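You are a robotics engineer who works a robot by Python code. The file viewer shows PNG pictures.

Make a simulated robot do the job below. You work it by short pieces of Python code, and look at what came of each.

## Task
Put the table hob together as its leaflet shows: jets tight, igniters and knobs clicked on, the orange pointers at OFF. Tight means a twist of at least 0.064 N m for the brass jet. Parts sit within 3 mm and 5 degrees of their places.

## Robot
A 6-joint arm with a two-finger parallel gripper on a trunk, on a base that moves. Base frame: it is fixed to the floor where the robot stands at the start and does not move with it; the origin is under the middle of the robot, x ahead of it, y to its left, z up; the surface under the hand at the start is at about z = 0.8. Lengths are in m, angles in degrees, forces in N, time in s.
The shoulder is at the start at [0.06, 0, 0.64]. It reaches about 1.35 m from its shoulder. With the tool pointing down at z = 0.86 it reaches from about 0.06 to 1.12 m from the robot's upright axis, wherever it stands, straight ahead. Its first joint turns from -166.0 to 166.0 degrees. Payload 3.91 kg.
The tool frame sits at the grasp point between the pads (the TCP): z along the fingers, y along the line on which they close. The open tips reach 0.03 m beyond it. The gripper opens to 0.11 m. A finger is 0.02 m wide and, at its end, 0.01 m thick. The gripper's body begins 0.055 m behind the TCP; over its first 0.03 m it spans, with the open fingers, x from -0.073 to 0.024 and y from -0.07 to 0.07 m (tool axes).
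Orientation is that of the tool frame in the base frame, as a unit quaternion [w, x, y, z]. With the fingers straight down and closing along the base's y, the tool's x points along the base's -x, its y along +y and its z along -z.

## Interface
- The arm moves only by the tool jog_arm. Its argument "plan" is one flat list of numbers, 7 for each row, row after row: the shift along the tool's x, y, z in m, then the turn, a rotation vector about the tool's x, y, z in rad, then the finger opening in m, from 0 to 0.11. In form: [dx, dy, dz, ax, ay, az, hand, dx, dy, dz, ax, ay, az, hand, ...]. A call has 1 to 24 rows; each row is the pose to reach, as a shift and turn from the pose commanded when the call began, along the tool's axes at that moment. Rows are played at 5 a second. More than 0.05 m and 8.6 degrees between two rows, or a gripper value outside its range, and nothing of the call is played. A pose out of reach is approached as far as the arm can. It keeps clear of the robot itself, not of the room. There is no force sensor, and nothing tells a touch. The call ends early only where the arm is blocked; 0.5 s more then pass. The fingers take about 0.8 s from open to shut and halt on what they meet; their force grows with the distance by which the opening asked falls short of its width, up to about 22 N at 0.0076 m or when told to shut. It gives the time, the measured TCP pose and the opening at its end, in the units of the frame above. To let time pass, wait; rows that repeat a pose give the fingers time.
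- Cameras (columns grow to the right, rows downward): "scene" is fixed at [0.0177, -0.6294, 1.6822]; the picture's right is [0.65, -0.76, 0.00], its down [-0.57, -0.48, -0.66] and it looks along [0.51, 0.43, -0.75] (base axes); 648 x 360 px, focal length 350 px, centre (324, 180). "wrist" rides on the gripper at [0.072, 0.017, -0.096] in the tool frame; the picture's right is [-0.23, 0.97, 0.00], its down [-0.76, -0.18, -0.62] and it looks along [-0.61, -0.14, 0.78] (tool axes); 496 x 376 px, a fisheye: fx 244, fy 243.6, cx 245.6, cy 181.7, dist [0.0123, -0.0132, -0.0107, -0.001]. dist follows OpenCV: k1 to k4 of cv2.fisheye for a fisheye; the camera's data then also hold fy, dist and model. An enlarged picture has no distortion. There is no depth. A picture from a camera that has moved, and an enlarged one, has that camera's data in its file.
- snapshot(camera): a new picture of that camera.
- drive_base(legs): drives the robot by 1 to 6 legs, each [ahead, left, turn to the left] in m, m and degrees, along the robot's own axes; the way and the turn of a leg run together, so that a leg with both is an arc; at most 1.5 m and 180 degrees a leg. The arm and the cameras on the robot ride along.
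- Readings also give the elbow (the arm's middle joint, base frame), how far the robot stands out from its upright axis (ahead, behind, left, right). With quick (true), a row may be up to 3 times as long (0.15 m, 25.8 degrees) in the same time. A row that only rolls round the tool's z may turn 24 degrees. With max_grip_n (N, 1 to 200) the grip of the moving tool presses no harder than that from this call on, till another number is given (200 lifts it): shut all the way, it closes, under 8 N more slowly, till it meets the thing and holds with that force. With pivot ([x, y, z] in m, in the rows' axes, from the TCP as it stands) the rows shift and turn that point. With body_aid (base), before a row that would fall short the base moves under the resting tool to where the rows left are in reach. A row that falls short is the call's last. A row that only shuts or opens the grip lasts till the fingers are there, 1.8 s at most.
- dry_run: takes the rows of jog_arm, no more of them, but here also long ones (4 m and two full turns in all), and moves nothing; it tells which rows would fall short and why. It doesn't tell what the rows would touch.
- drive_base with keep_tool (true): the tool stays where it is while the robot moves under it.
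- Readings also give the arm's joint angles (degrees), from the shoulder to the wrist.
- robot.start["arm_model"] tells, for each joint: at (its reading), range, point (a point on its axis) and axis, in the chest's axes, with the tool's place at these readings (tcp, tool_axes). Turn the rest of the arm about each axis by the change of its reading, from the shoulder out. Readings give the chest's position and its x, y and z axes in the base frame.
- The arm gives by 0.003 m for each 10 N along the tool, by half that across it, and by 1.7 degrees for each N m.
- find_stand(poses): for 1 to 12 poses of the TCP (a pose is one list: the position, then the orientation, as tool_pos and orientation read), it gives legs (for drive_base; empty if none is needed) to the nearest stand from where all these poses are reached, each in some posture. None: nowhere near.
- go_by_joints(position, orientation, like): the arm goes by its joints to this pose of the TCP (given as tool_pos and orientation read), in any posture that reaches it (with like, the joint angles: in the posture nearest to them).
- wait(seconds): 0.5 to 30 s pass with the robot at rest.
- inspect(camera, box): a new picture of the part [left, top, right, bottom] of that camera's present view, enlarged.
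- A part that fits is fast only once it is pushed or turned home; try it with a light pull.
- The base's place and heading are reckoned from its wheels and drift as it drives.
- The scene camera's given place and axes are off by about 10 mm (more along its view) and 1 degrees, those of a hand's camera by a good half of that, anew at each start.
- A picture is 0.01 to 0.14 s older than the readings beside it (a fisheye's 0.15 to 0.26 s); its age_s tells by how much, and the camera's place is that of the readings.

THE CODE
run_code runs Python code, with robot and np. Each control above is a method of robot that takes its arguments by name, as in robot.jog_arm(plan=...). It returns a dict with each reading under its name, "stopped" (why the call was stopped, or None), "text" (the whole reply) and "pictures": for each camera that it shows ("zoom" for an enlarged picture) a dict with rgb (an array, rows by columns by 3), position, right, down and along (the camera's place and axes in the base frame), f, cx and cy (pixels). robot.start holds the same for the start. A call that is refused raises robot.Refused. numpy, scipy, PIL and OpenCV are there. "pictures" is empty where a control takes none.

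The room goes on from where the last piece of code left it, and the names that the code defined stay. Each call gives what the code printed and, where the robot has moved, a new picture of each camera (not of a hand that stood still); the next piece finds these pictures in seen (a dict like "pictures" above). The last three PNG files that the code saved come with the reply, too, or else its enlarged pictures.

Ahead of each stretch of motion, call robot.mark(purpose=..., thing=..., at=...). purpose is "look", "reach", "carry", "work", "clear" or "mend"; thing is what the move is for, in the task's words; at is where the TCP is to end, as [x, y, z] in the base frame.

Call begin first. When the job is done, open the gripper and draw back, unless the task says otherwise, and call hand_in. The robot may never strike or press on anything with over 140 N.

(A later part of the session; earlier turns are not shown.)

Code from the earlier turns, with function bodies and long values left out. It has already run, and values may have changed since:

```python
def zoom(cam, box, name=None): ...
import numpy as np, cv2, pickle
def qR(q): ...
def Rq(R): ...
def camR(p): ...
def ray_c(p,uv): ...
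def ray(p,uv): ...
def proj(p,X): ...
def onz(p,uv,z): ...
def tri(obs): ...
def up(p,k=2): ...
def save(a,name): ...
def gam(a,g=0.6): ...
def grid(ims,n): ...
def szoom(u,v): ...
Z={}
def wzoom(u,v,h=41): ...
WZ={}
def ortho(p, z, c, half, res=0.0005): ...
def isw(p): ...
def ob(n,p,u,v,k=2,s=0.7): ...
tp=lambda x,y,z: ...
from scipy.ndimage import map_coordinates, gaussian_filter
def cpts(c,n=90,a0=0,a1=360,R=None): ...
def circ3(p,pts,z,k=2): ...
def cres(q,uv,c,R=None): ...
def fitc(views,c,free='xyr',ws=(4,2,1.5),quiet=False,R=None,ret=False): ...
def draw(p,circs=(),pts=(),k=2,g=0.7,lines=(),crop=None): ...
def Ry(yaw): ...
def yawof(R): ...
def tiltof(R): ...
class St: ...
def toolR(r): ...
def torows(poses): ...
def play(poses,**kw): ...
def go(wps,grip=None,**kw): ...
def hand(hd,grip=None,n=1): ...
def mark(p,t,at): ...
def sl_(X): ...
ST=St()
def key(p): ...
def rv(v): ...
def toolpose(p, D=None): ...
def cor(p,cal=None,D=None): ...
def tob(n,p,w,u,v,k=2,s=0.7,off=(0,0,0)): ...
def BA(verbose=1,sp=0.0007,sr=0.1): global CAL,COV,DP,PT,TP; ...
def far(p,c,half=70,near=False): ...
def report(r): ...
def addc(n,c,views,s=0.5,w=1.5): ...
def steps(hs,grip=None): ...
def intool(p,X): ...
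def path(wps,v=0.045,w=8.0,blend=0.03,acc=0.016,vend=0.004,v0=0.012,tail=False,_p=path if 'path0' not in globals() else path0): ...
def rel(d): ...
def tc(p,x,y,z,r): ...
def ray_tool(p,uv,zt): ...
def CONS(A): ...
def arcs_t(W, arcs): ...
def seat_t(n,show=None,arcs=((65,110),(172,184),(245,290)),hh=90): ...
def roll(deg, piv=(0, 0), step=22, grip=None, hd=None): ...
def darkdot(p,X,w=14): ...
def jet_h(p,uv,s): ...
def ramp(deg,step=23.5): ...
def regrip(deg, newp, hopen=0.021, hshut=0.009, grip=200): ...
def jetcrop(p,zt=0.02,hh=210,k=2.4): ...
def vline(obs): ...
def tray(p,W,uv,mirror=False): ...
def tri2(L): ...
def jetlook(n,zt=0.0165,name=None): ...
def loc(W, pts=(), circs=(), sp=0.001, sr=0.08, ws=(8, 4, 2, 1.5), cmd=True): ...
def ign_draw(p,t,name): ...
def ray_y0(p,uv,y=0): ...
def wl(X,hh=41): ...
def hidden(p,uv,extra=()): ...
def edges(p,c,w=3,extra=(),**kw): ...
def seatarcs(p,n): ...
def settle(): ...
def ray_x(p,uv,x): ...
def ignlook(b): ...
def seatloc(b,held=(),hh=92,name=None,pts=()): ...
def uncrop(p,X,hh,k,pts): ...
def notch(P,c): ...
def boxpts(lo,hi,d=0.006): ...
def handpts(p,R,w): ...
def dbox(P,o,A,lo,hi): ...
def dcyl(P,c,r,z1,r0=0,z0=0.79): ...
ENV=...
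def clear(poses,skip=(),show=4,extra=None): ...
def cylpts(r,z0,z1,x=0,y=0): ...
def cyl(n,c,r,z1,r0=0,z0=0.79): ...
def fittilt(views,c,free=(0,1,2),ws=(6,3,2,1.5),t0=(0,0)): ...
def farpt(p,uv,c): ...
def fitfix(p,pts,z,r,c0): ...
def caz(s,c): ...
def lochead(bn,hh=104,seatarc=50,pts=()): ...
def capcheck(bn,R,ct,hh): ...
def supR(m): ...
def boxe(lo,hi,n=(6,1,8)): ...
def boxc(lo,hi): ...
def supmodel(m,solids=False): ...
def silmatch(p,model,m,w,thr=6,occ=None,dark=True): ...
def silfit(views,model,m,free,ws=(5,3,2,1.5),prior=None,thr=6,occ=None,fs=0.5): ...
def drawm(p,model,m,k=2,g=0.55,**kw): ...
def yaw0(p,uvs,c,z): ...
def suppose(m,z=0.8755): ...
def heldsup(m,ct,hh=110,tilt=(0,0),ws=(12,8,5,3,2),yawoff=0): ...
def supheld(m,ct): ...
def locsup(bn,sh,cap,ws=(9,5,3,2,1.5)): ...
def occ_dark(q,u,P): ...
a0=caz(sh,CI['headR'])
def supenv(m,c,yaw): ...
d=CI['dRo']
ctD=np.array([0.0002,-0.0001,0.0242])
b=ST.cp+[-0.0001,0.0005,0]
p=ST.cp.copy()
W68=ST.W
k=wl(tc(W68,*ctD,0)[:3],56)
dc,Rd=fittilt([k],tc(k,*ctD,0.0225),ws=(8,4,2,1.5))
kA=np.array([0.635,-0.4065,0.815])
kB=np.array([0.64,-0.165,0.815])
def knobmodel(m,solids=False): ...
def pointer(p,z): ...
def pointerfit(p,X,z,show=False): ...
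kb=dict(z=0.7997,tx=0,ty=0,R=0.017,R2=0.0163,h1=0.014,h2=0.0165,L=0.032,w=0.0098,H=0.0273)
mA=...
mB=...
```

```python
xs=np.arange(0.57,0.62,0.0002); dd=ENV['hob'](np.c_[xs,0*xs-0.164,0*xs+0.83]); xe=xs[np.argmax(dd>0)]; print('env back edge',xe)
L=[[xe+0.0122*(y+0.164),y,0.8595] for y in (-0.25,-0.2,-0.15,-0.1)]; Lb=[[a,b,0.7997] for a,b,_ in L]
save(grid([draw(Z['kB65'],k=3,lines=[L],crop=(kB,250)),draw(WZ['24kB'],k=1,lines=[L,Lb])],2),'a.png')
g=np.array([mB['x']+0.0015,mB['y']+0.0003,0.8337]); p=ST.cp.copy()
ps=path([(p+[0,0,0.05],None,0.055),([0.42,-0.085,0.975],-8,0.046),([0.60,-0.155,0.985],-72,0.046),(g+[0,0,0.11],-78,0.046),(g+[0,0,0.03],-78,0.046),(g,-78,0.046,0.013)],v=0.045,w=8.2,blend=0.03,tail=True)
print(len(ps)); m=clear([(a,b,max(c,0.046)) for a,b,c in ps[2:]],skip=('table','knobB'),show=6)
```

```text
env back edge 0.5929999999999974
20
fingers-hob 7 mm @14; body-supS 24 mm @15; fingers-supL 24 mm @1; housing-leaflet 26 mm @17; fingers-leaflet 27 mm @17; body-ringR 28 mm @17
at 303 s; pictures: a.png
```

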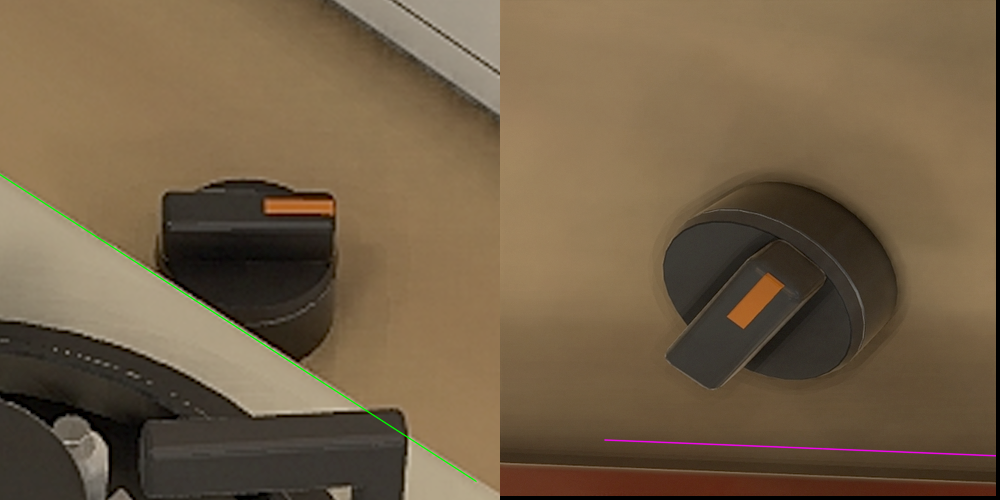

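```python
mark('reach','knob',g)
ps=path([(p+[0,0,0.05],None,0.055),([0.42,-0.085,0.975],-8,0.046),([0.605,-0.156,0.985],-74,0.046),(g+[0,0,0.125],-78,0.046),(g+[0,0,0.025],-78,0.046,0.028),(g,-78,0.046,0.013)],v=0.045,w=8.2,blend=0.03,tail=True)
print(len(ps)); m=clear([(a,b,max(c,0.046)) for a,b,c in ps[2:]],skip=('table','knobB'),show=4)
assert m>0.006
play(ps); settle()
W69=ST.W; k=wl(np.array([mB['x'],mB['y'],0.815]),48)
q=silfit([k],knobmodel,mB,['x','y','z','yaw'],ws=(16,10,6,4,3),fs=1.5); print(intool(W69,[q['x'],q['y'],q['z']]))
print(pointerfit(k,PT['knobB'],q['z']+0.0277))
save(drawm(k,knobmodel,q),'a.png')
```

```text
21
fingers-hob 7 mm @15; body-supS 24 mm @16; fingers-supL 24 mm @1; housing-leaflet 26 mm @18
t 307.8 cam-pos [ 0.6411 -0.1649  0.8338] -cmd [ 0.3 -0.9  0.1] read-cmd [-0.8 -0.4  0.2] yaw -77.66 rot err [0.3  0.   0.34] w 0.0461 j7 61.7 stopped None
t 308.3 cam-pos [ 0.6414 -0.1651  0.8339] -cmd [ 0.6 -1.1  0.2] read-cmd [-0.5 -0.7  0.3] yaw -77.66 rot err [ 0.29 -0.01  0.34] w 0.0461 j7 61.7 stopped None
{'x': 0.6396, 'y': -0.164, 'z': 0.8002, 'yaw': -50.17} n [38] med 0.25 inl 0.89
[ 0.0012 -0.0016  0.0338]
(array([ 0.6455, -0.1714]), np.float64(130.01563282691876), array([0.0028, 0.0124]))
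at 308 s; pictures: scene, wrist, a.png
```

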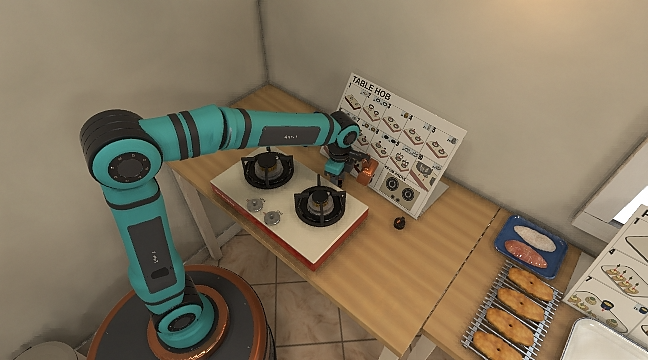

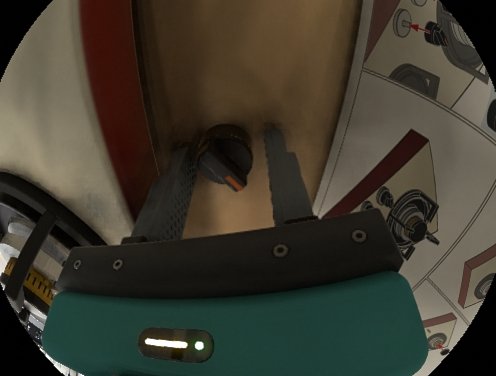

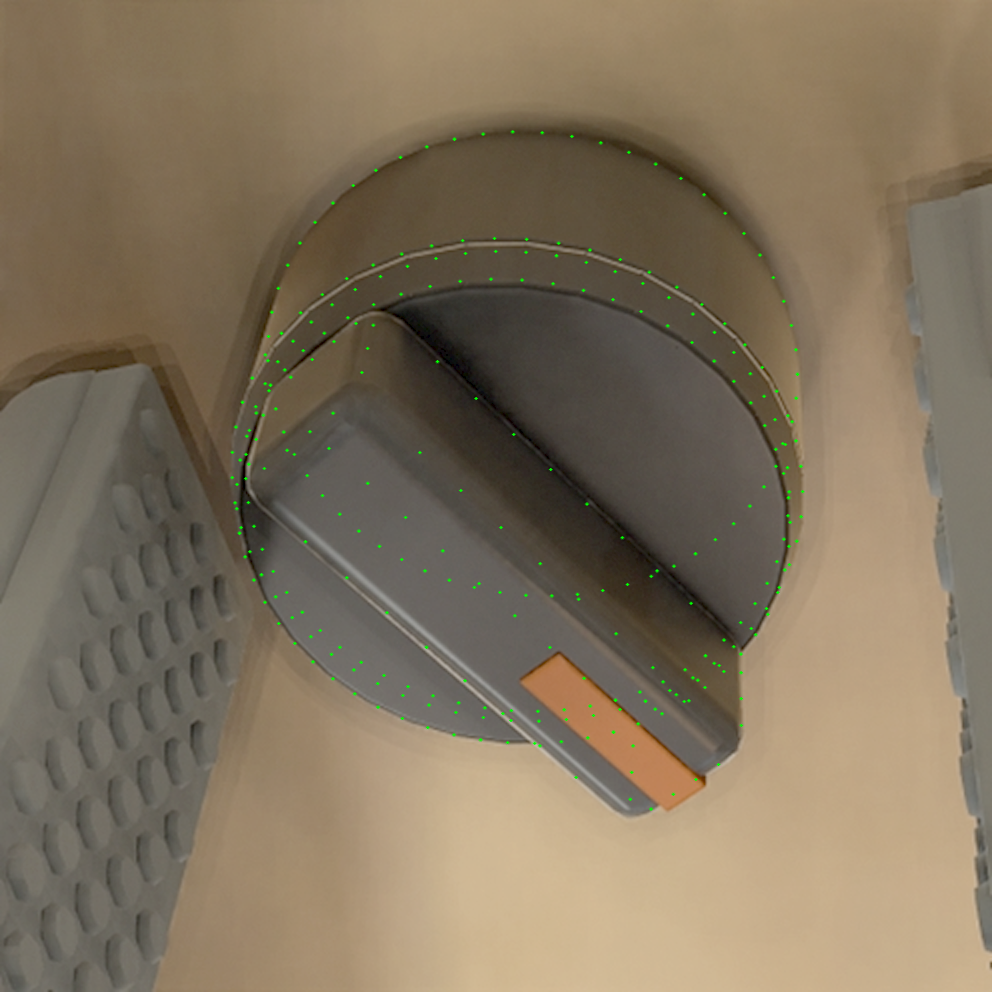

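```python
p=rel([0,-0.0005,0])
play([(p,ST.cR,0.037),(p,ST.cR,0.031),(p,ST.cR,0.025)]); print(ST.w); ENV.pop('knobB')
ctK=np.array([0.0012,0,0.0338]); yk=-78+(-0.7+50.1); Rt=Ry(yk)
tgt=np.r_[np.array([0.3765,-0.0630])-(Rt@ctK)[:2],0.9180]
mark('carry','knob',[tgt[0],tgt[1],0.9013])
ps=path([(p+[0,0,0.12],None,None,0.035),([0.59,-0.145,0.988],-70,None),([0.42,-0.078,0.985],yk,None),(tgt+[0,0,0.035],yk,None),(tgt,yk,None,0.011)],v=0.045,w=8.2,blend=0.03,tail=True)
print(len(ps)); m=clear([(a,b,0.034) for a,b,_ in ps[:-3]],skip=('table',),extra=cylpts(0.017,0.007,0.034),show=4)
assert m>0.008
play(ps); settle()
W70=ST.W; k=wl(tc(W70,0.001,0,0.026,0)[:3],52)
T,R=toolpose(W70); c=T+R@ctK
q=dict(mB,x=c[0],y=c[1],z=c[2],yaw=np.radians(-0.7))
dL=np.array([0.3761,-0.0628,0.8674,0.0225]); dR=np.array([0.3762,-0.1344,0.8674,0.0225])
o=wl(dR[:3]+[0,0,0.004],38)
save(drawm(k,knobmodel,q,circs=[dL]),'a.png'); save(draw(o,[dR,np.r_[PT['spR'],0.003]]),'b.png')
z=sl_(np.array([0.38,-0.085,0.885])); save(draw(z,[dL,dR,np.r_[c,0.0169]],k=4,crop=(c,450)),'c.png')
```

```text
t 309.4 cam-pos [ 0.6408 -0.1646  0.8336] -cmd [ 0.5 -0.5 -0.1] read-cmd [-0.4 -0.6  0.2] yaw -78.16 rot err [ 0.   -0.05 -0.16] w 0.0326 j7 62.3 stopped None
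0.0326
17
fingers-hob 12 mm @0; held-spL 22 mm @13; body-supS 24 mm @0; fingers-spL 29 mm @13
t 313.1 cam-pos [ 0.3777 -0.0623  0.9181] -cmd [0.2 1.3 0.1] read-cmd [-1.   0.6  0. ] yaw -28.48 rot err [-0.02  0.14  0.12] w 0.0326 j7 17.3 stopped None
t 313.6 cam-pos [ 0.3779 -0.0623  0.9181] -cmd [0.3 1.3 0.1] read-cmd [-1.   0.5  0. ] yaw -28.48 rot err [-0.02  0.13  0.12] w 0.0326 j7 17.3 stopped None
at 314 s; pictures: scene, wrist, a.png, b.png, c.png
```

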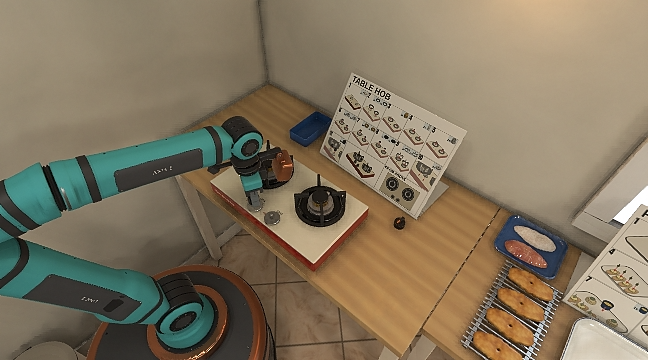

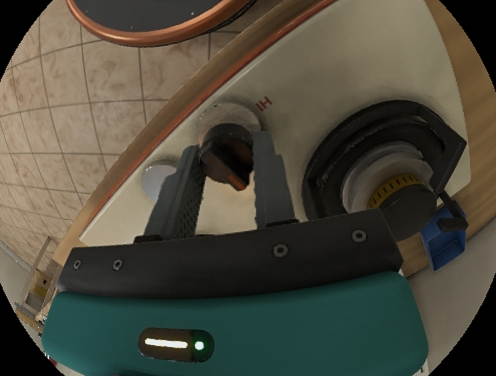

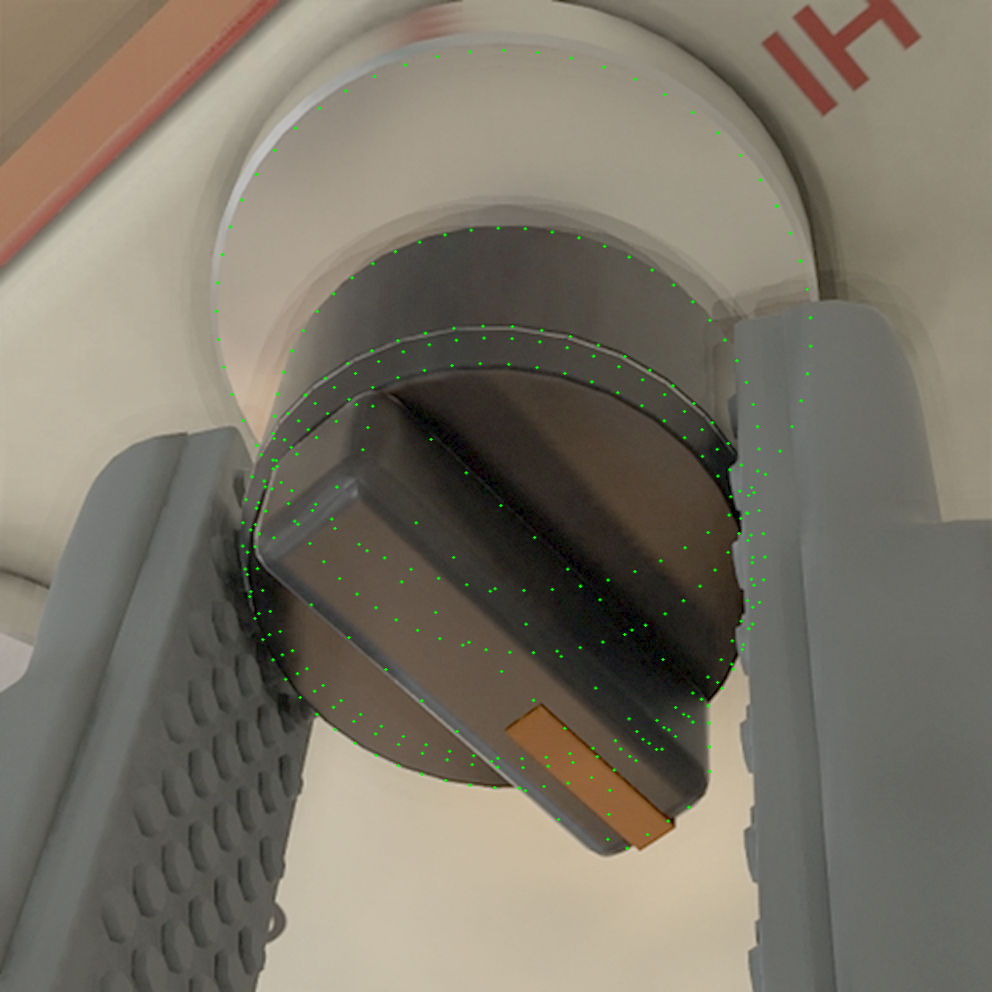

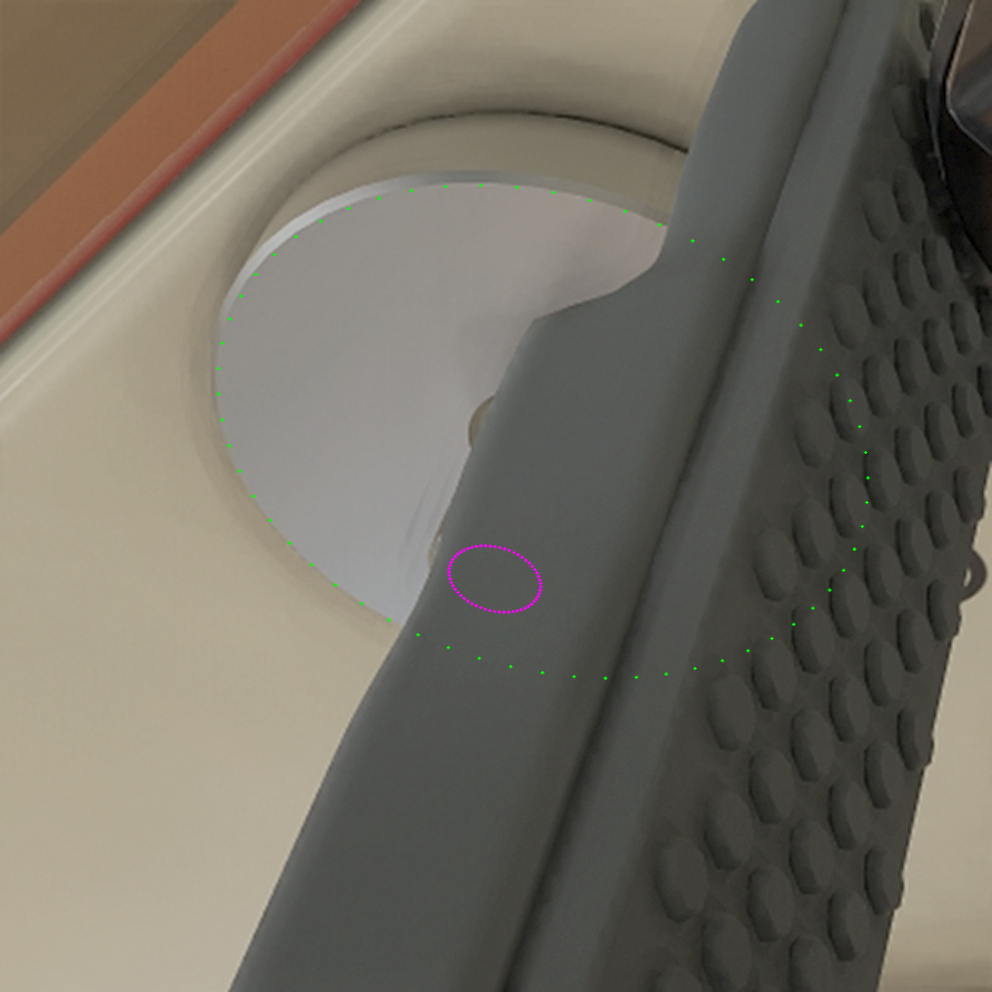

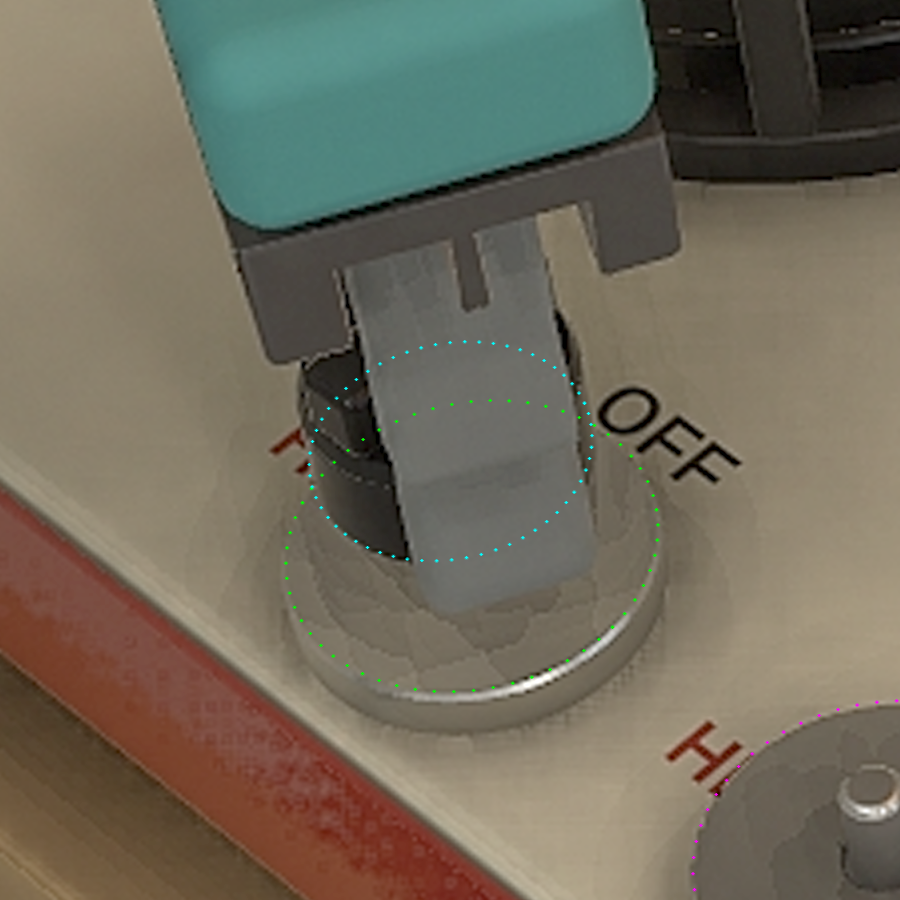

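```python
def knobmeas(d0,ct,yaw0,free=('x','y','z'),hh=54,arc=95,ws=(5,3,2,1.5)):
    W=ST.W; T,R=toolpose(W); c=T+R@ct; k=wl(tc(W,ct[0],ct[1],ct[2]-0.004,0)[:3],hh); a0=caz(k,d0)
    d=fitc([(k,dict(arcs=((a0-arc,a0+arc*0.8),)))],d0,'xyz',ws=(3,2,1.5,1.2))
    q=silfit([k],knobmodel,dict(mB,x=c[0],y=c[1],z=c[2],yaw=np.radians(yaw0)),list(free),ws=ws,fs=0.8)
    print('knob in tool',intool(W,[q['x'],q['y'],q['z']]),'knob-disc mm',np.round((np.array([q['x'],q['y'],q['z']])-d[:3])*1000,2))
    pc,pa,_=pointerfit(k,np.array([q['x']+0.0095,q['y'],q['z']+0.0277]),q['z']+0.0277); print('pointer az',(pa+90)%180-90,'centre-axis',np.round((pc-[q['x'],q['y']])*1000,2))
    return q,d,k
q,d,k=knobmeas(dL+[-0.0004,0.0003,0,0],ctK,-0.7)
q2=silfit([k],knobmodel,q,['x','y','z','tx','ty','yaw'],ws=(2,1.5),fs=0.8)
a0=caz(k,d); db=fitc([(k,dict(arcs=((a0-60,a0+60),)))],np.r_[d[:2],d[2]-0.0075,0.023],'xy',ws=(3,2,1.5))
d2=fitc([(k,dict(arcs=((a0-95,a0+76),)))],np.r_[d[:2],0.8674,0.0225],'xy',ws=(3,2,1.5,1.2))
save(drawm(k,knobmodel,q,circs=[d,db]),'a.png')
```

```text
[ 0.3759 -0.0626  0.8668  0.0225] n 47 med px 0.10 inl 0.98
{'x': 0.3765, 'y': -0.0616, 'z': 0.8846} n [38] med 0.20 inl 0.95
knob in tool [0.0015 0.0001 0.0335] knob-disc mm [ 0.66  1.09 17.81]
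Traceback (most recent call last):
  File "code165", line 8, in <module>
    q,d,k=knobmeas(dL+[-0.0004,0.0003,0,0],ctK,-0.7)
          ~~~~~~~~^^^^^^^^^^^^^^^^^^^^^^^^^^^^^^^^^^
  File "code165", line 6, in knobmeas
    pc,pa,_=pointerfit(k,np.array([q['x']+0.0095,q['y'],q['z']+0.0277]),q['z']+0.0277); print('pointer az',(pa+90)%180-90,'centre-axis',np.round((pc-[q['x'],q['y']])*1000,2))
            ~~~~~~~~~~^^^^^^^^^^^^^^^^^^^^^^^^^^^^^^^^^^^^^^^^^^^^^^^^^^^^^^^^^^^^^^^^
  File "code160", line 15, in pointerfit
    i=1+np.argmin([np.linalg.norm(cen[j]-u)+(1e3 if st[j,4]<15 else 0) for j in range(1,n)])
        ~~~~~~~~~^^^^^^^^^^^^^^^^^^^^^^^^^^^^^^^^^^^^^^^^^^^^^^^^^^^^^^^^^^^^^^^^^^^^^^^^^^^
ValueError: attempt to get argmin of an empty sequence
at 314 s; pictures: 806_zoom.png
```

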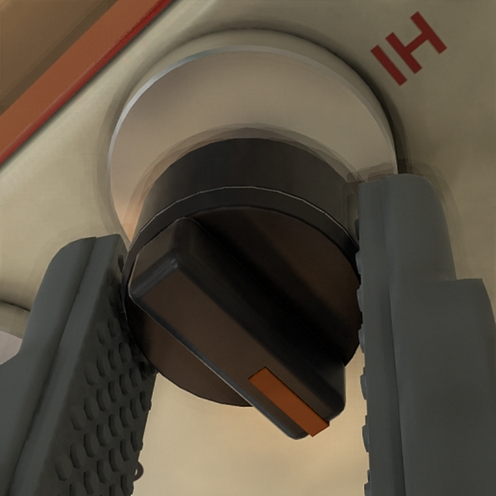

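```python
def pointer(p,z):
    a=gaussian_filter(p['rgb'].astype(float),(0.6,0.6,0)); return ((a[...,0]>2.9*a[...,2])&(a[...,0]>70)&(a[...,0]>1.55*a[...,1])&(a[...,1]>1.45*a[...,2])).astype(np.uint8)
q,d,k=knobmeas(dL+[-0.0004,0.0003,0,0],ctK,-0.7)
q2=silfit([k],knobmodel,q,['x','y','z','tx','ty','yaw'],ws=(2,1.5),fs=0.8)
a0=caz(k,d); db=fitc([(k,dict(arcs=((a0-60,a0+60),)))],np.r_[d[:2],d[2]-0.0075,0.023],'xy',ws=(3,2,1.5))
d2=fitc([(k,dict(arcs=((a0-95,a0+76),)))],np.r_[d[:2],0.8674,0.0225],'xy',ws=(3,2,1.5,1.2))
save(drawm(k,knobmodel,q,circs=[d,db]),'a.png')
z=sl_(np.array([0.38,-0.085,0.885])); a1=caz(z,d)
ds=fitc([(z,dict(arcs=((a1-90,a1+80),)))],np.r_[d[:2],0.8674,0.0225],'xy',ws=(2,1.5))
ks=fitc([(z,dict(arcs=((a1-85,a1-20),),sign=1))],np.r_[q['x'],q['y'],q['z']+0.0003,0.0169],'x',ws=(2,1.5))
save(draw(z,[ds,np.r_[q['x'],q['y'],q['z']+0.0003,0.0169],np.r_[q['x'],q['y'],q['z']+0.0142,0.0169]],k=6,crop=(c,450)),'c.png')
```

```text
[ 0.3759 -0.0627  0.8667  0.0225] n 45 med px 0.10 inl 1.00
{'x': 0.3765, 'y': -0.0616, 'z': 0.8846} n [38] med 0.22 inl 0.95
knob in tool [0.0015 0.0001 0.0335] knob-disc mm [ 0.66  1.09 17.83]
pointer az -0.836729856699435 centre-axis [ 9.21 -0.42]
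{'x': 0.3765, 'y': -0.0614, 'z': 0.8847, 'tx': 0.67, 'ty': -0.01, 'yaw': -0.69} n [37] med 0.17 inl 1.00
[ 0.3759 -0.0626  0.8592  0.023 ] n 40 med px 0.11 inl 0.97
[ 0.3757 -0.0625  0.8674  0.0225] n 45 med px 0.17 inl 0.98
[ 0.3757 -0.0629  0.8674  0.0225] n 40 med px 0.09 inl 0.90
[ 0.3762 -0.0616  0.8849  0.0169] n 16 med px 0.57 inl 0.62
at 314 s; pictures: a.png, c.png
```

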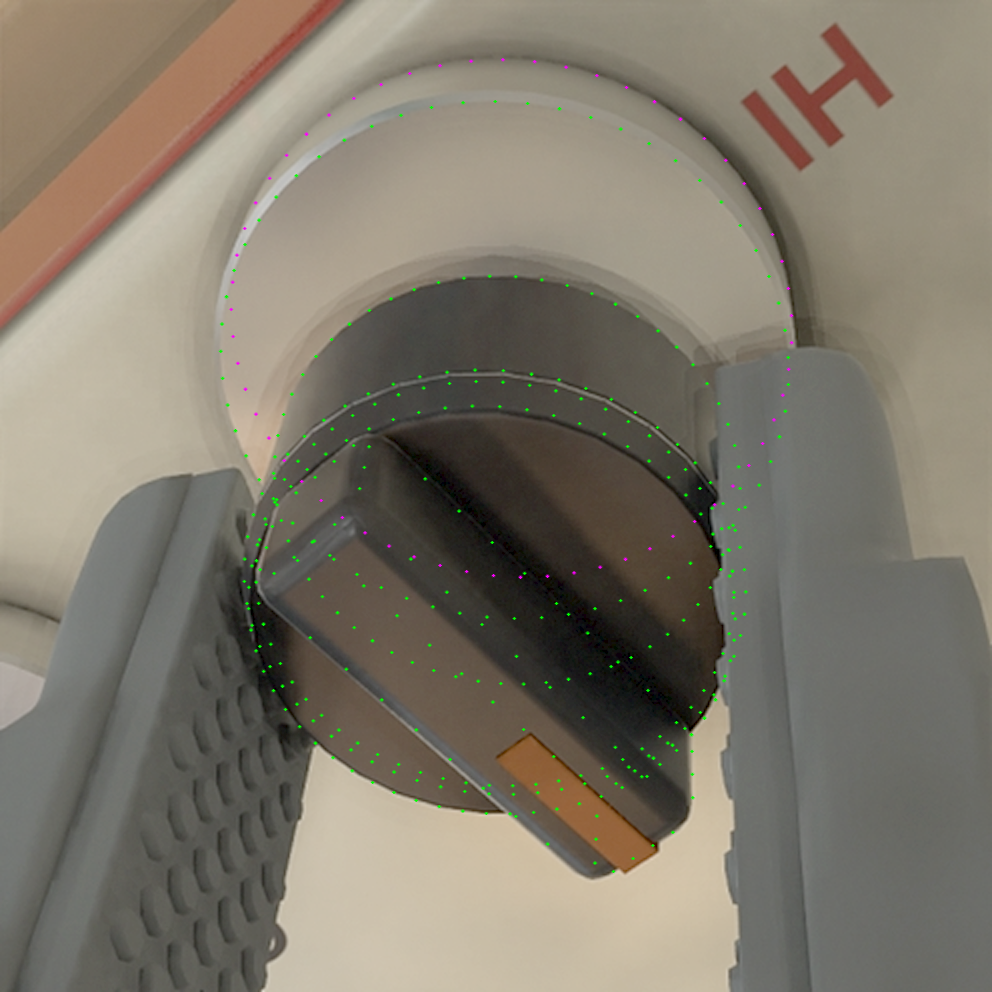

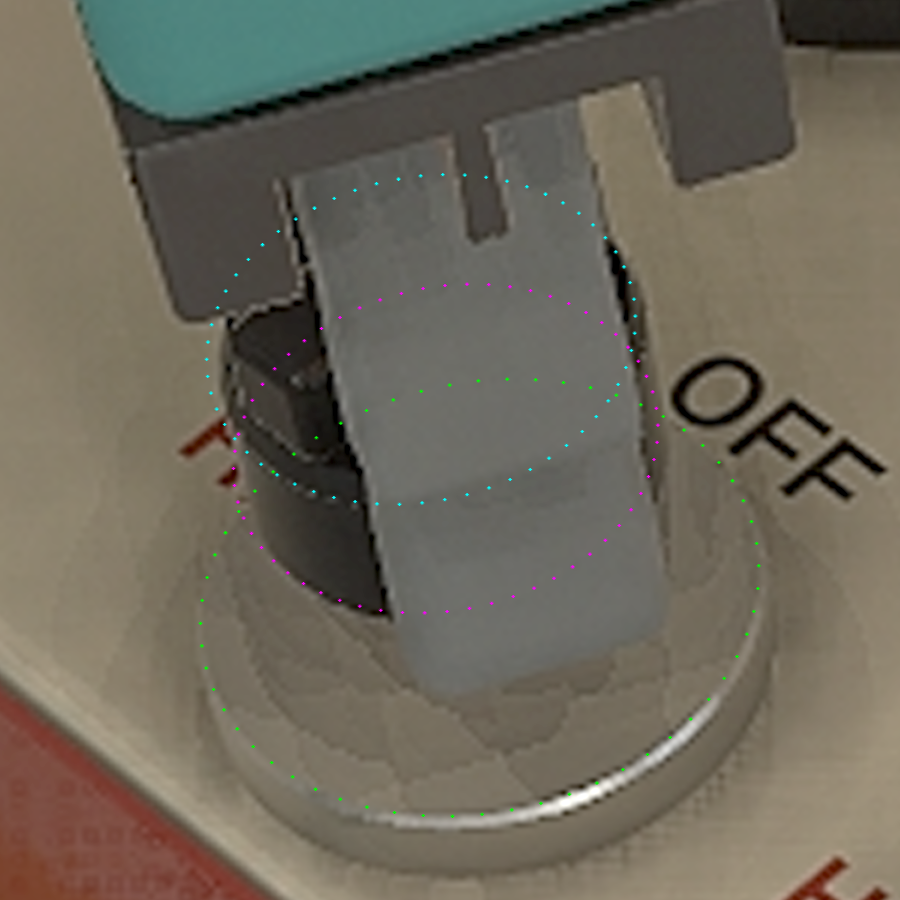

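```python
b=ST.cp+[-0.0005,-0.0004,0]
play([(b+[0,0,dz],ST.cR,ST.h) for dz in (-0.0008,-0.0026,-0.0046,-0.0064,-0.007)]); settle()
q,d,k=knobmeas(dL+[-0.0004,0.0002,0,0],np.array([0.0015,0.0001,0.0335]),-0.7)
save(drawm(k,knobmodel,q,circs=[d]),'a.png')
```

```text
t 314.8 cam-pos [ 0.377  -0.0638  0.9102] -cmd [-0.1  0.2 -0.8] read-cmd [-0.5  0.1  0.3] yaw -28.54 rot err [0.07 0.1  0.06] w 0.0326 j7 17.1 stopped None
t 315.3 cam-pos [ 0.377  -0.0638  0.9104] -cmd [-0.1  0.2 -0.6] read-cmd [-0.5  0.1  0.3] yaw -28.53 rot err [0.06 0.1  0.07] w 0.0326 j7 17.1 stopped None
[ 0.3756 -0.0631  0.8655  0.0225] n 45 med px 0.07 inl 1.00
{'x': 0.3756, 'y': -0.063, 'z': 0.8768} n [32] med 0.21 inl 0.94
knob in tool [0.0015 0.0001 0.0335] knob-disc mm [ 0.01  0.09 11.37]
pointer az -0.8619556874963905 centre-axis [ 9.18 -0.46]
at 315 s; pictures: scene, wrist, a.png
```

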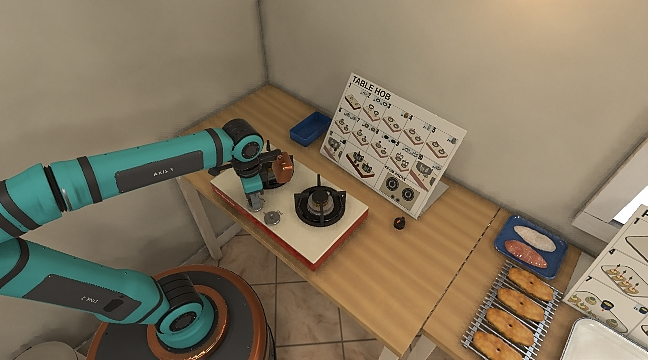

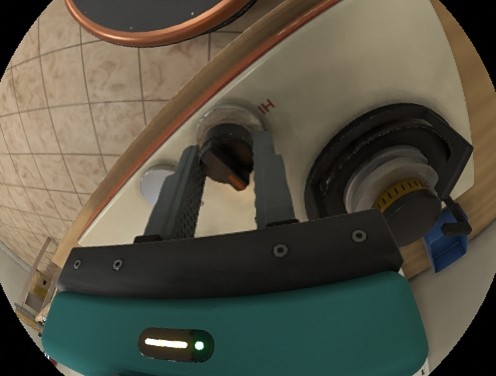

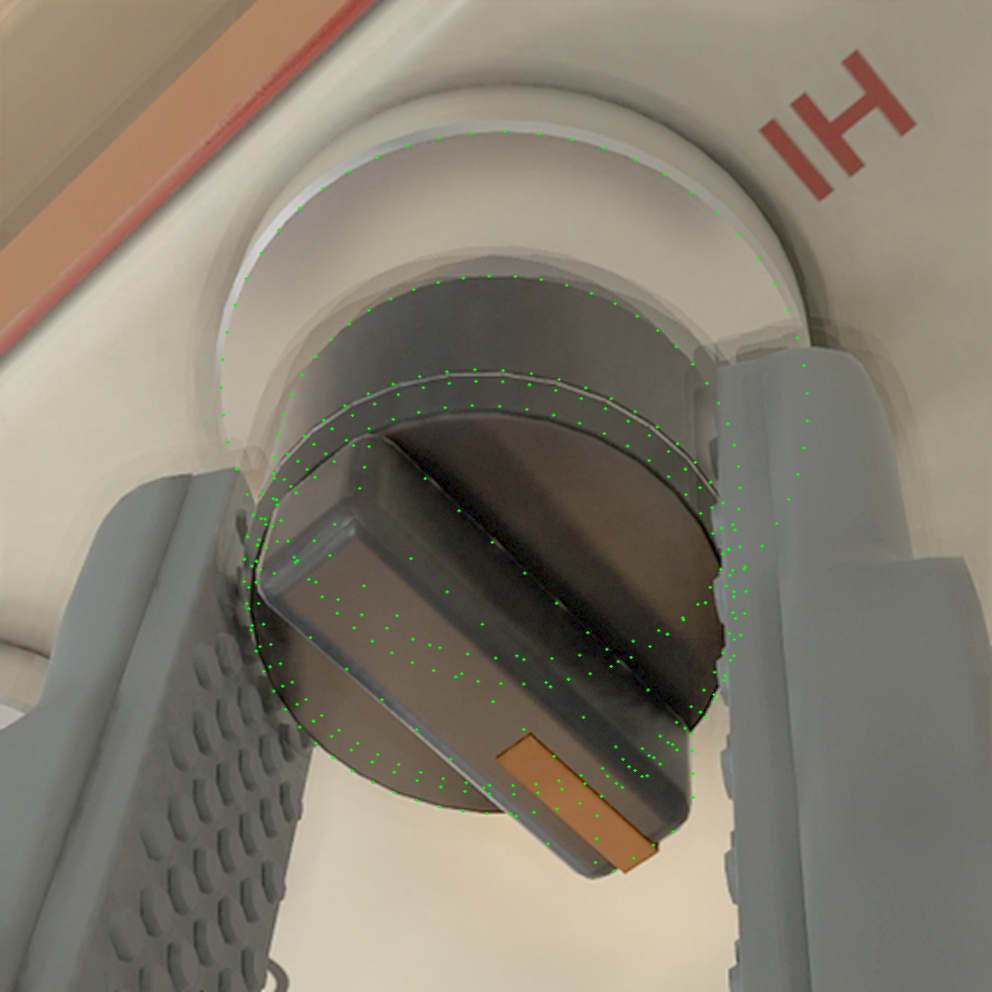

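```python
b=ST.cp+[0.0001,0.0001,0]; zN=ST.cp[2]-0.0100; print(zN)
mark('work','knob',[b[0],b[1],zN])
play([(np.r_[b[:2],z_],ST.cR,ST.h) for z_ in (b[2]-0.003,b[2]-0.0065,zN+0.0005,zN-0.0015,zN-0.003,zN-0.004)]); settle()
q,d,k=knobmeas(dL+[-0.0004,0.0002,0,0],np.array([0.0015,0.0001,0.0335]),-0.7,ws=(10,6,3,2,1.5))
save(drawm(k,knobmodel,q,circs=[d]),'a.png')
z=sl_(np.array([0.38,-0.085,0.885])); save(draw(z,[ds,np.r_[0.3765,-0.0627,0.8677,0.0169],np.r_[0.3765,-0.0627,0.8816,0.0169]],k=6,crop=(np.r_[0.3765,-0.0627,0.875],450)),'c.png')
```

```text
0.901
t 316.7 cam-pos [ 0.3777 -0.063   0.9018] -cmd [0.6 0.8 4.8] read-cmd [-1.   0.9  4.6] yaw -28.56 rot err [-0.05  0.18  0.04] w 0.0326 j7 17.3 stopped None
t 317.2 cam-pos [ 0.3777 -0.063   0.9017] -cmd [0.6 0.9 4.7] read-cmd [-1.   0.9  4.6] yaw -28.56 rot err [0.02 0.15 0.04] w 0.0326 j7 17.2 stopped None
[ 0.3761 -0.063   0.8665  0.0225] n 42 med px 0.09 inl 1.00
{'x': 0.3764, 'y': -0.0625, 'z': 0.868} n [19] med 0.28 inl 0.95
knob in tool [ 0.0014 -0.0002  0.0338] knob-disc mm [0.3  0.47 1.48]
pointer az -0.716897943932679 centre-axis [ 9.32 -0.28]
at 317 s; pictures: scene, wrist, a.png, c.png
```

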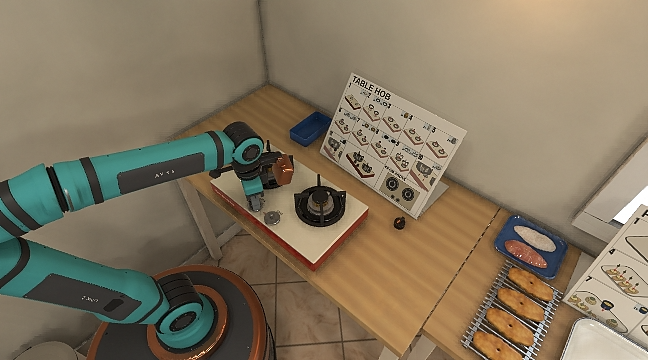

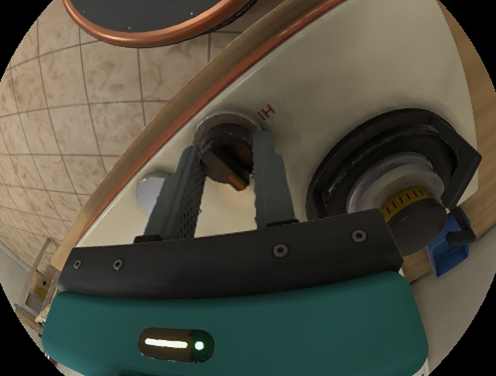

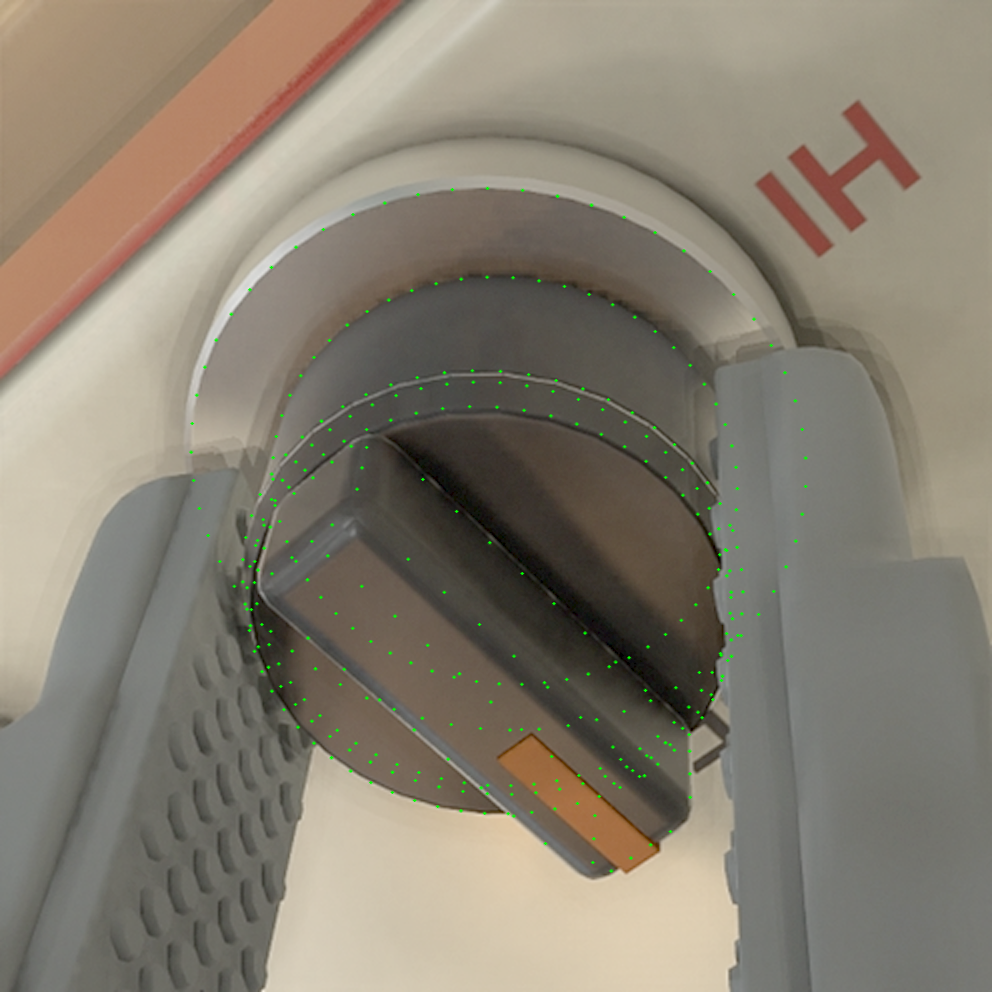

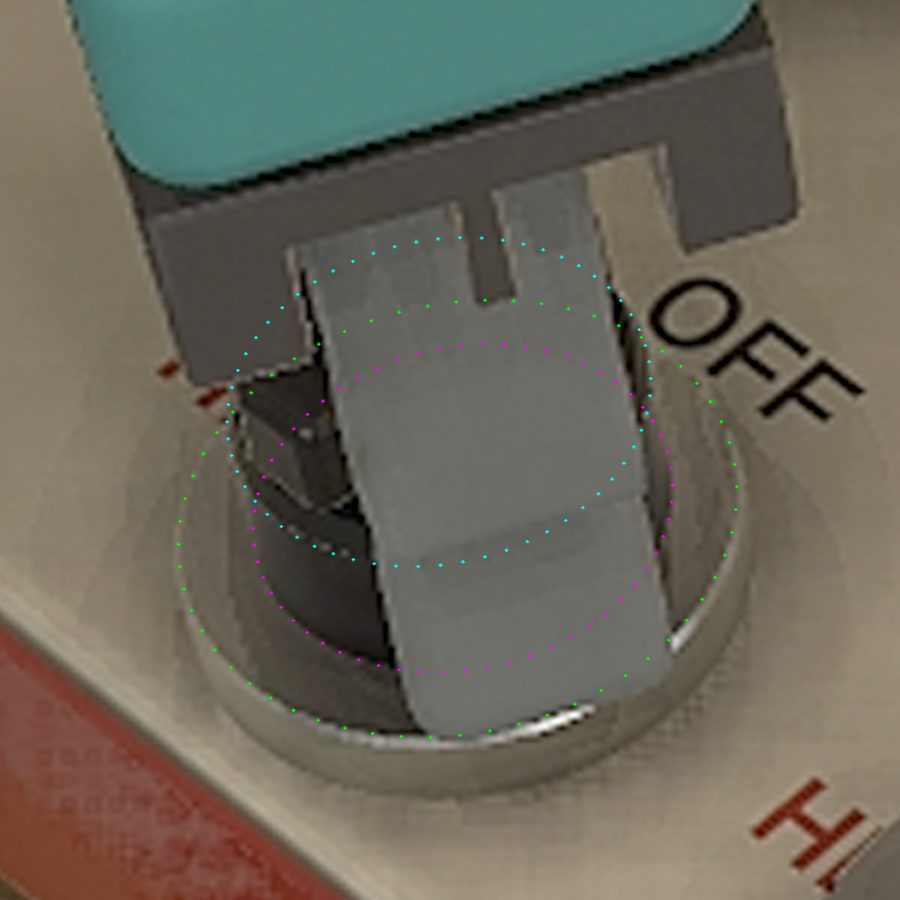

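```python
Wp=ST.W; kp=k; dp=d.copy(); qp=dict(q)
def relz(d,W): return intool(W,d[:3])
print('disc in tool pressed',relz(dp,Wp))
play([(np.r_[b[:2],z_],ST.cR,ST.h) for z_ in (0.9005,0.9030,0.9042)]); settle()
q,d,k=knobmeas(dL+[-0.0004,0.0002,0,0],np.array([0.0015,0.0001,0.0335]),-0.7,ws=(6,3,2,1.5))
print('disc in tool pulled',relz(d,ST.W))
save(grid([draw(kp,k=1),draw(k,k=1)],2),'a.png')
z1=z; z=sl_(np.array([0.38,-0.085,0.885])); X=np.r_[0.3765,-0.0627,0.875]
save(grid([draw(v,[np.r_[0.3765,-0.0627,0.8677,0.0169],np.r_[0.3765,-0.0627,0.8816,0.0169]],k=5,crop=(X,300)) for v in(z1,z)],2),'c.png')
```

```text
disc in tool pressed [ 0.0014 -0.0007  0.0353]
t 317.9 cam-pos [ 0.3778 -0.0631  0.9018] -cmd [ 0.6  0.8 -2.4] read-cmd [-1.   0.9 -2.6] yaw -28.57 rot err [0.06 0.2  0.03] w 0.0326 j7 17.2 stopped None
t 318.4 cam-pos [ 0.3778 -0.0631  0.9018] -cmd [ 0.6  0.8 -2.4] read-cmd [-1.   0.9 -2.6] yaw -28.57 rot err [0.06 0.19 0.03] w 0.0326 j7 17.2 stopped None
[ 0.3761 -0.063   0.8665  0.0225] n 42 med px 0.10 inl 1.00
{'x': 0.3764, 'y': -0.0625, 'z': 0.868} n [19] med 0.19 inl 0.95
knob in tool [ 0.0014 -0.0001  0.0338] knob-disc mm [0.31 0.48 1.47]
pointer az -0.649015357404096 centre-axis [ 9.33 -0.28]
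disc in tool pulled [ 0.0014 -0.0007  0.0352]
at 318 s; pictures: scene, wrist, a.png, c.png
```

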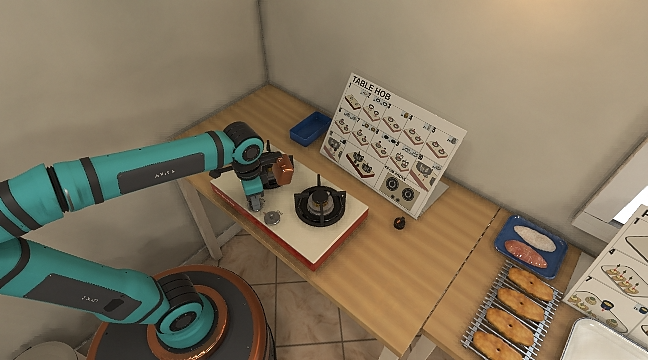

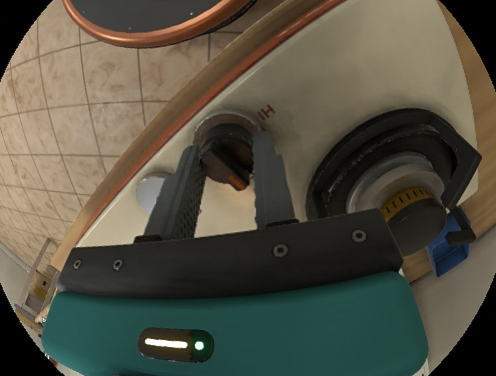

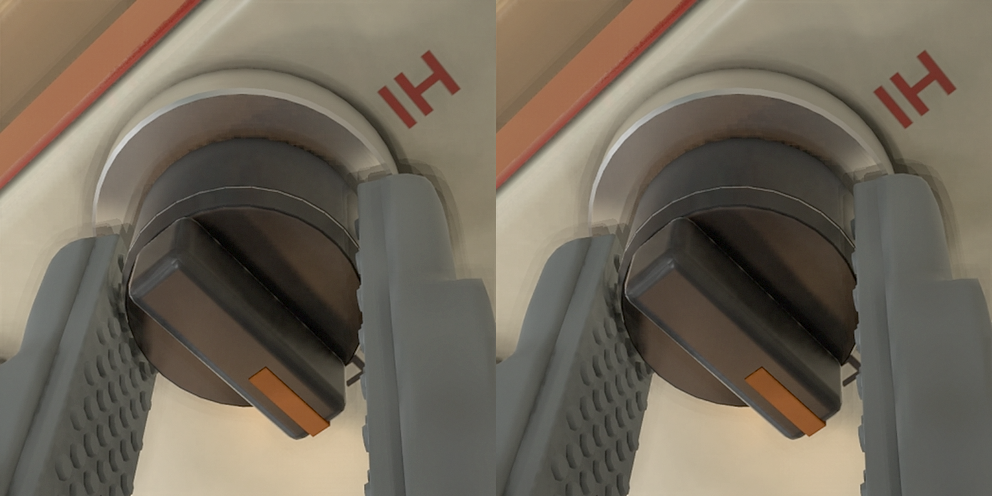

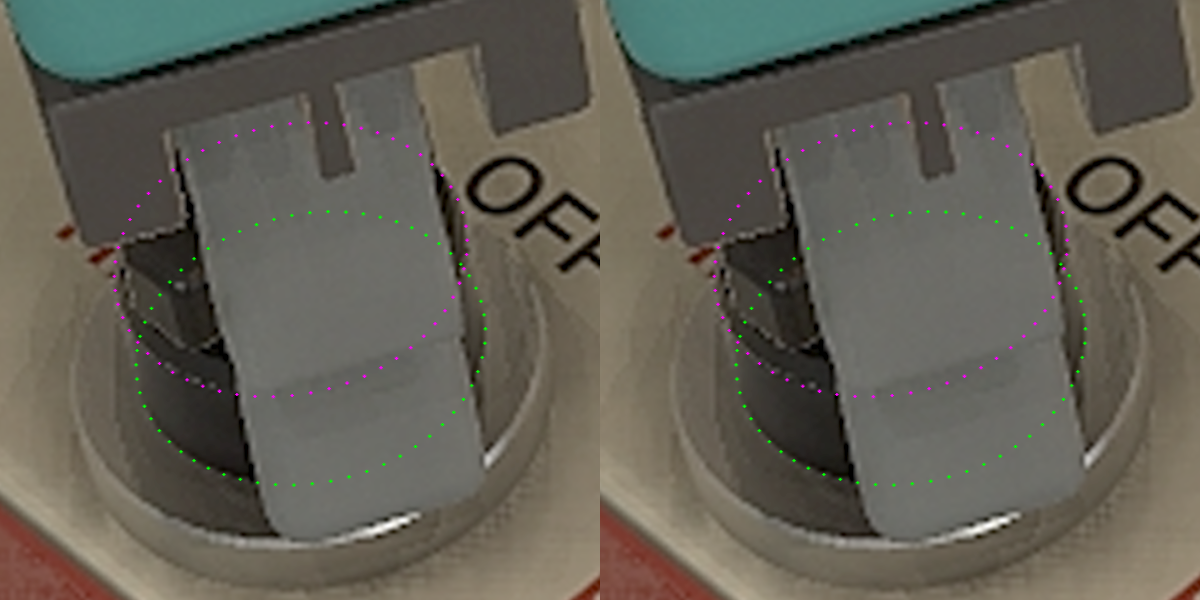

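```python
p=np.r_[b[:2],0.9017]
mark('clear','knob',p+[0,0,0.04])
play([(p,ST.cR,ST.h),(p,ST.cR,0.045)])
cyl('knobL',np.array([0.3766,-0.0626]),0.017,0.8955)
g=np.array([mA['x']-0.0008,mA['y']+0.0003,0.8337])
mark('reach','knob',g)
ps=path([(p+[0,0,0.045],None,0.045),([0.41,-0.17,0.975],-45,0.046),([0.56,-0.365,0.975],-98,0.046),(g+[0,0,0.085],-100,0.046),(g+[0,0,0.025],-100,0.046,0.03),(g,-100,0.046,0.013)],v=0.045,w=8.2,blend=0.035,tail=True)
print(len(ps)); m=clear([(a,b_,max(c,0.046)) for a,b_,c in ps[2:]],skip=('table','knobA'),show=5)
assert m>0.01
play(ps); settle()
W73=ST.W; k=wl(np.array([mA['x'],mA['y'],0.815]),48)
q=silfit([k],knobmodel,mA,['x','y','z','yaw'],ws=(16,10,6,4,3),fs=1.5); print(intool(W73,[q['x'],q['y'],q['z']]))
print(pointerfit(k,PT['knobA'],q['z']+0.0277))
save(drawm(k,knobmodel,q),'a.png')
z=sl_(np.array([0.38,-0.085,0.885])); Z['k73']=z
kl=silfit([z],knobmodel,dict(mB,x=0.3765,y=-0.0627,z=0.868,yaw=np.radians(-0.7)),['x','y','yaw'],ws=(3,2,1.5))
print(pointerfit(z,np.array([0.386,-0.063,0.8957]),0.8957))
save(draw(z,k=5,crop=(np.r_[0.3765,-0.09,0.875],450)),'c.png')
```

```text
t 319.1 cam-pos [ 0.3778 -0.0639  0.902 ] -cmd [ 0.7 -0.   0.3] read-cmd [-0.5  0.8  1.8] yaw -28.51 rot err [0.06 0.14 0.09] w 0.0445 j7 17.3 stopped None
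19
fingers-leaflet 14 mm @16; fingers-supS 24 mm @2; body-leaflet 31 mm @16; fingers-capR 35 mm @3; fingers-knobL 41 mm @0
t 324.1 cam-pos [ 0.6353 -0.4069  0.8339] -cmd [0.8 0.9 0.2] read-cmd [-1.7 -0.5  0.2] yaw -100.05 rot err [ 0.04 -0.11 -0.05] w 0.0455 j7 64.5 stopped None
t 324.6 cam-pos [ 0.6353 -0.4069  0.8339] -cmd [0.8 0.9 0.2] read-cmd [-1.7 -0.5  0.3] yaw -100.06 rot err [ 0.05 -0.11 -0.06] w 0.0455 j7 64.5 stopped None
{'x': 0.6367, 'y': -0.4066, 'z': 0.8004, 'yaw': 171.38} n [36] med 0.34 inl 0.83
[0.0006 0.0013 0.0335]
(array([ 0.6275, -0.4054]), np.float64(171.00568241662006), array([0.0029, 0.0124]))
{'x': 0.3763, 'y': -0.0631, 'yaw': 0.02} n [69] med 0.16 inl 0.93
(array([ 0.3857, -0.063 ]), np.float64(178.35870568052252), array([0.0035, 0.0122]))
at 325 s; pictures: scene, wrist, a.png, c.png
```

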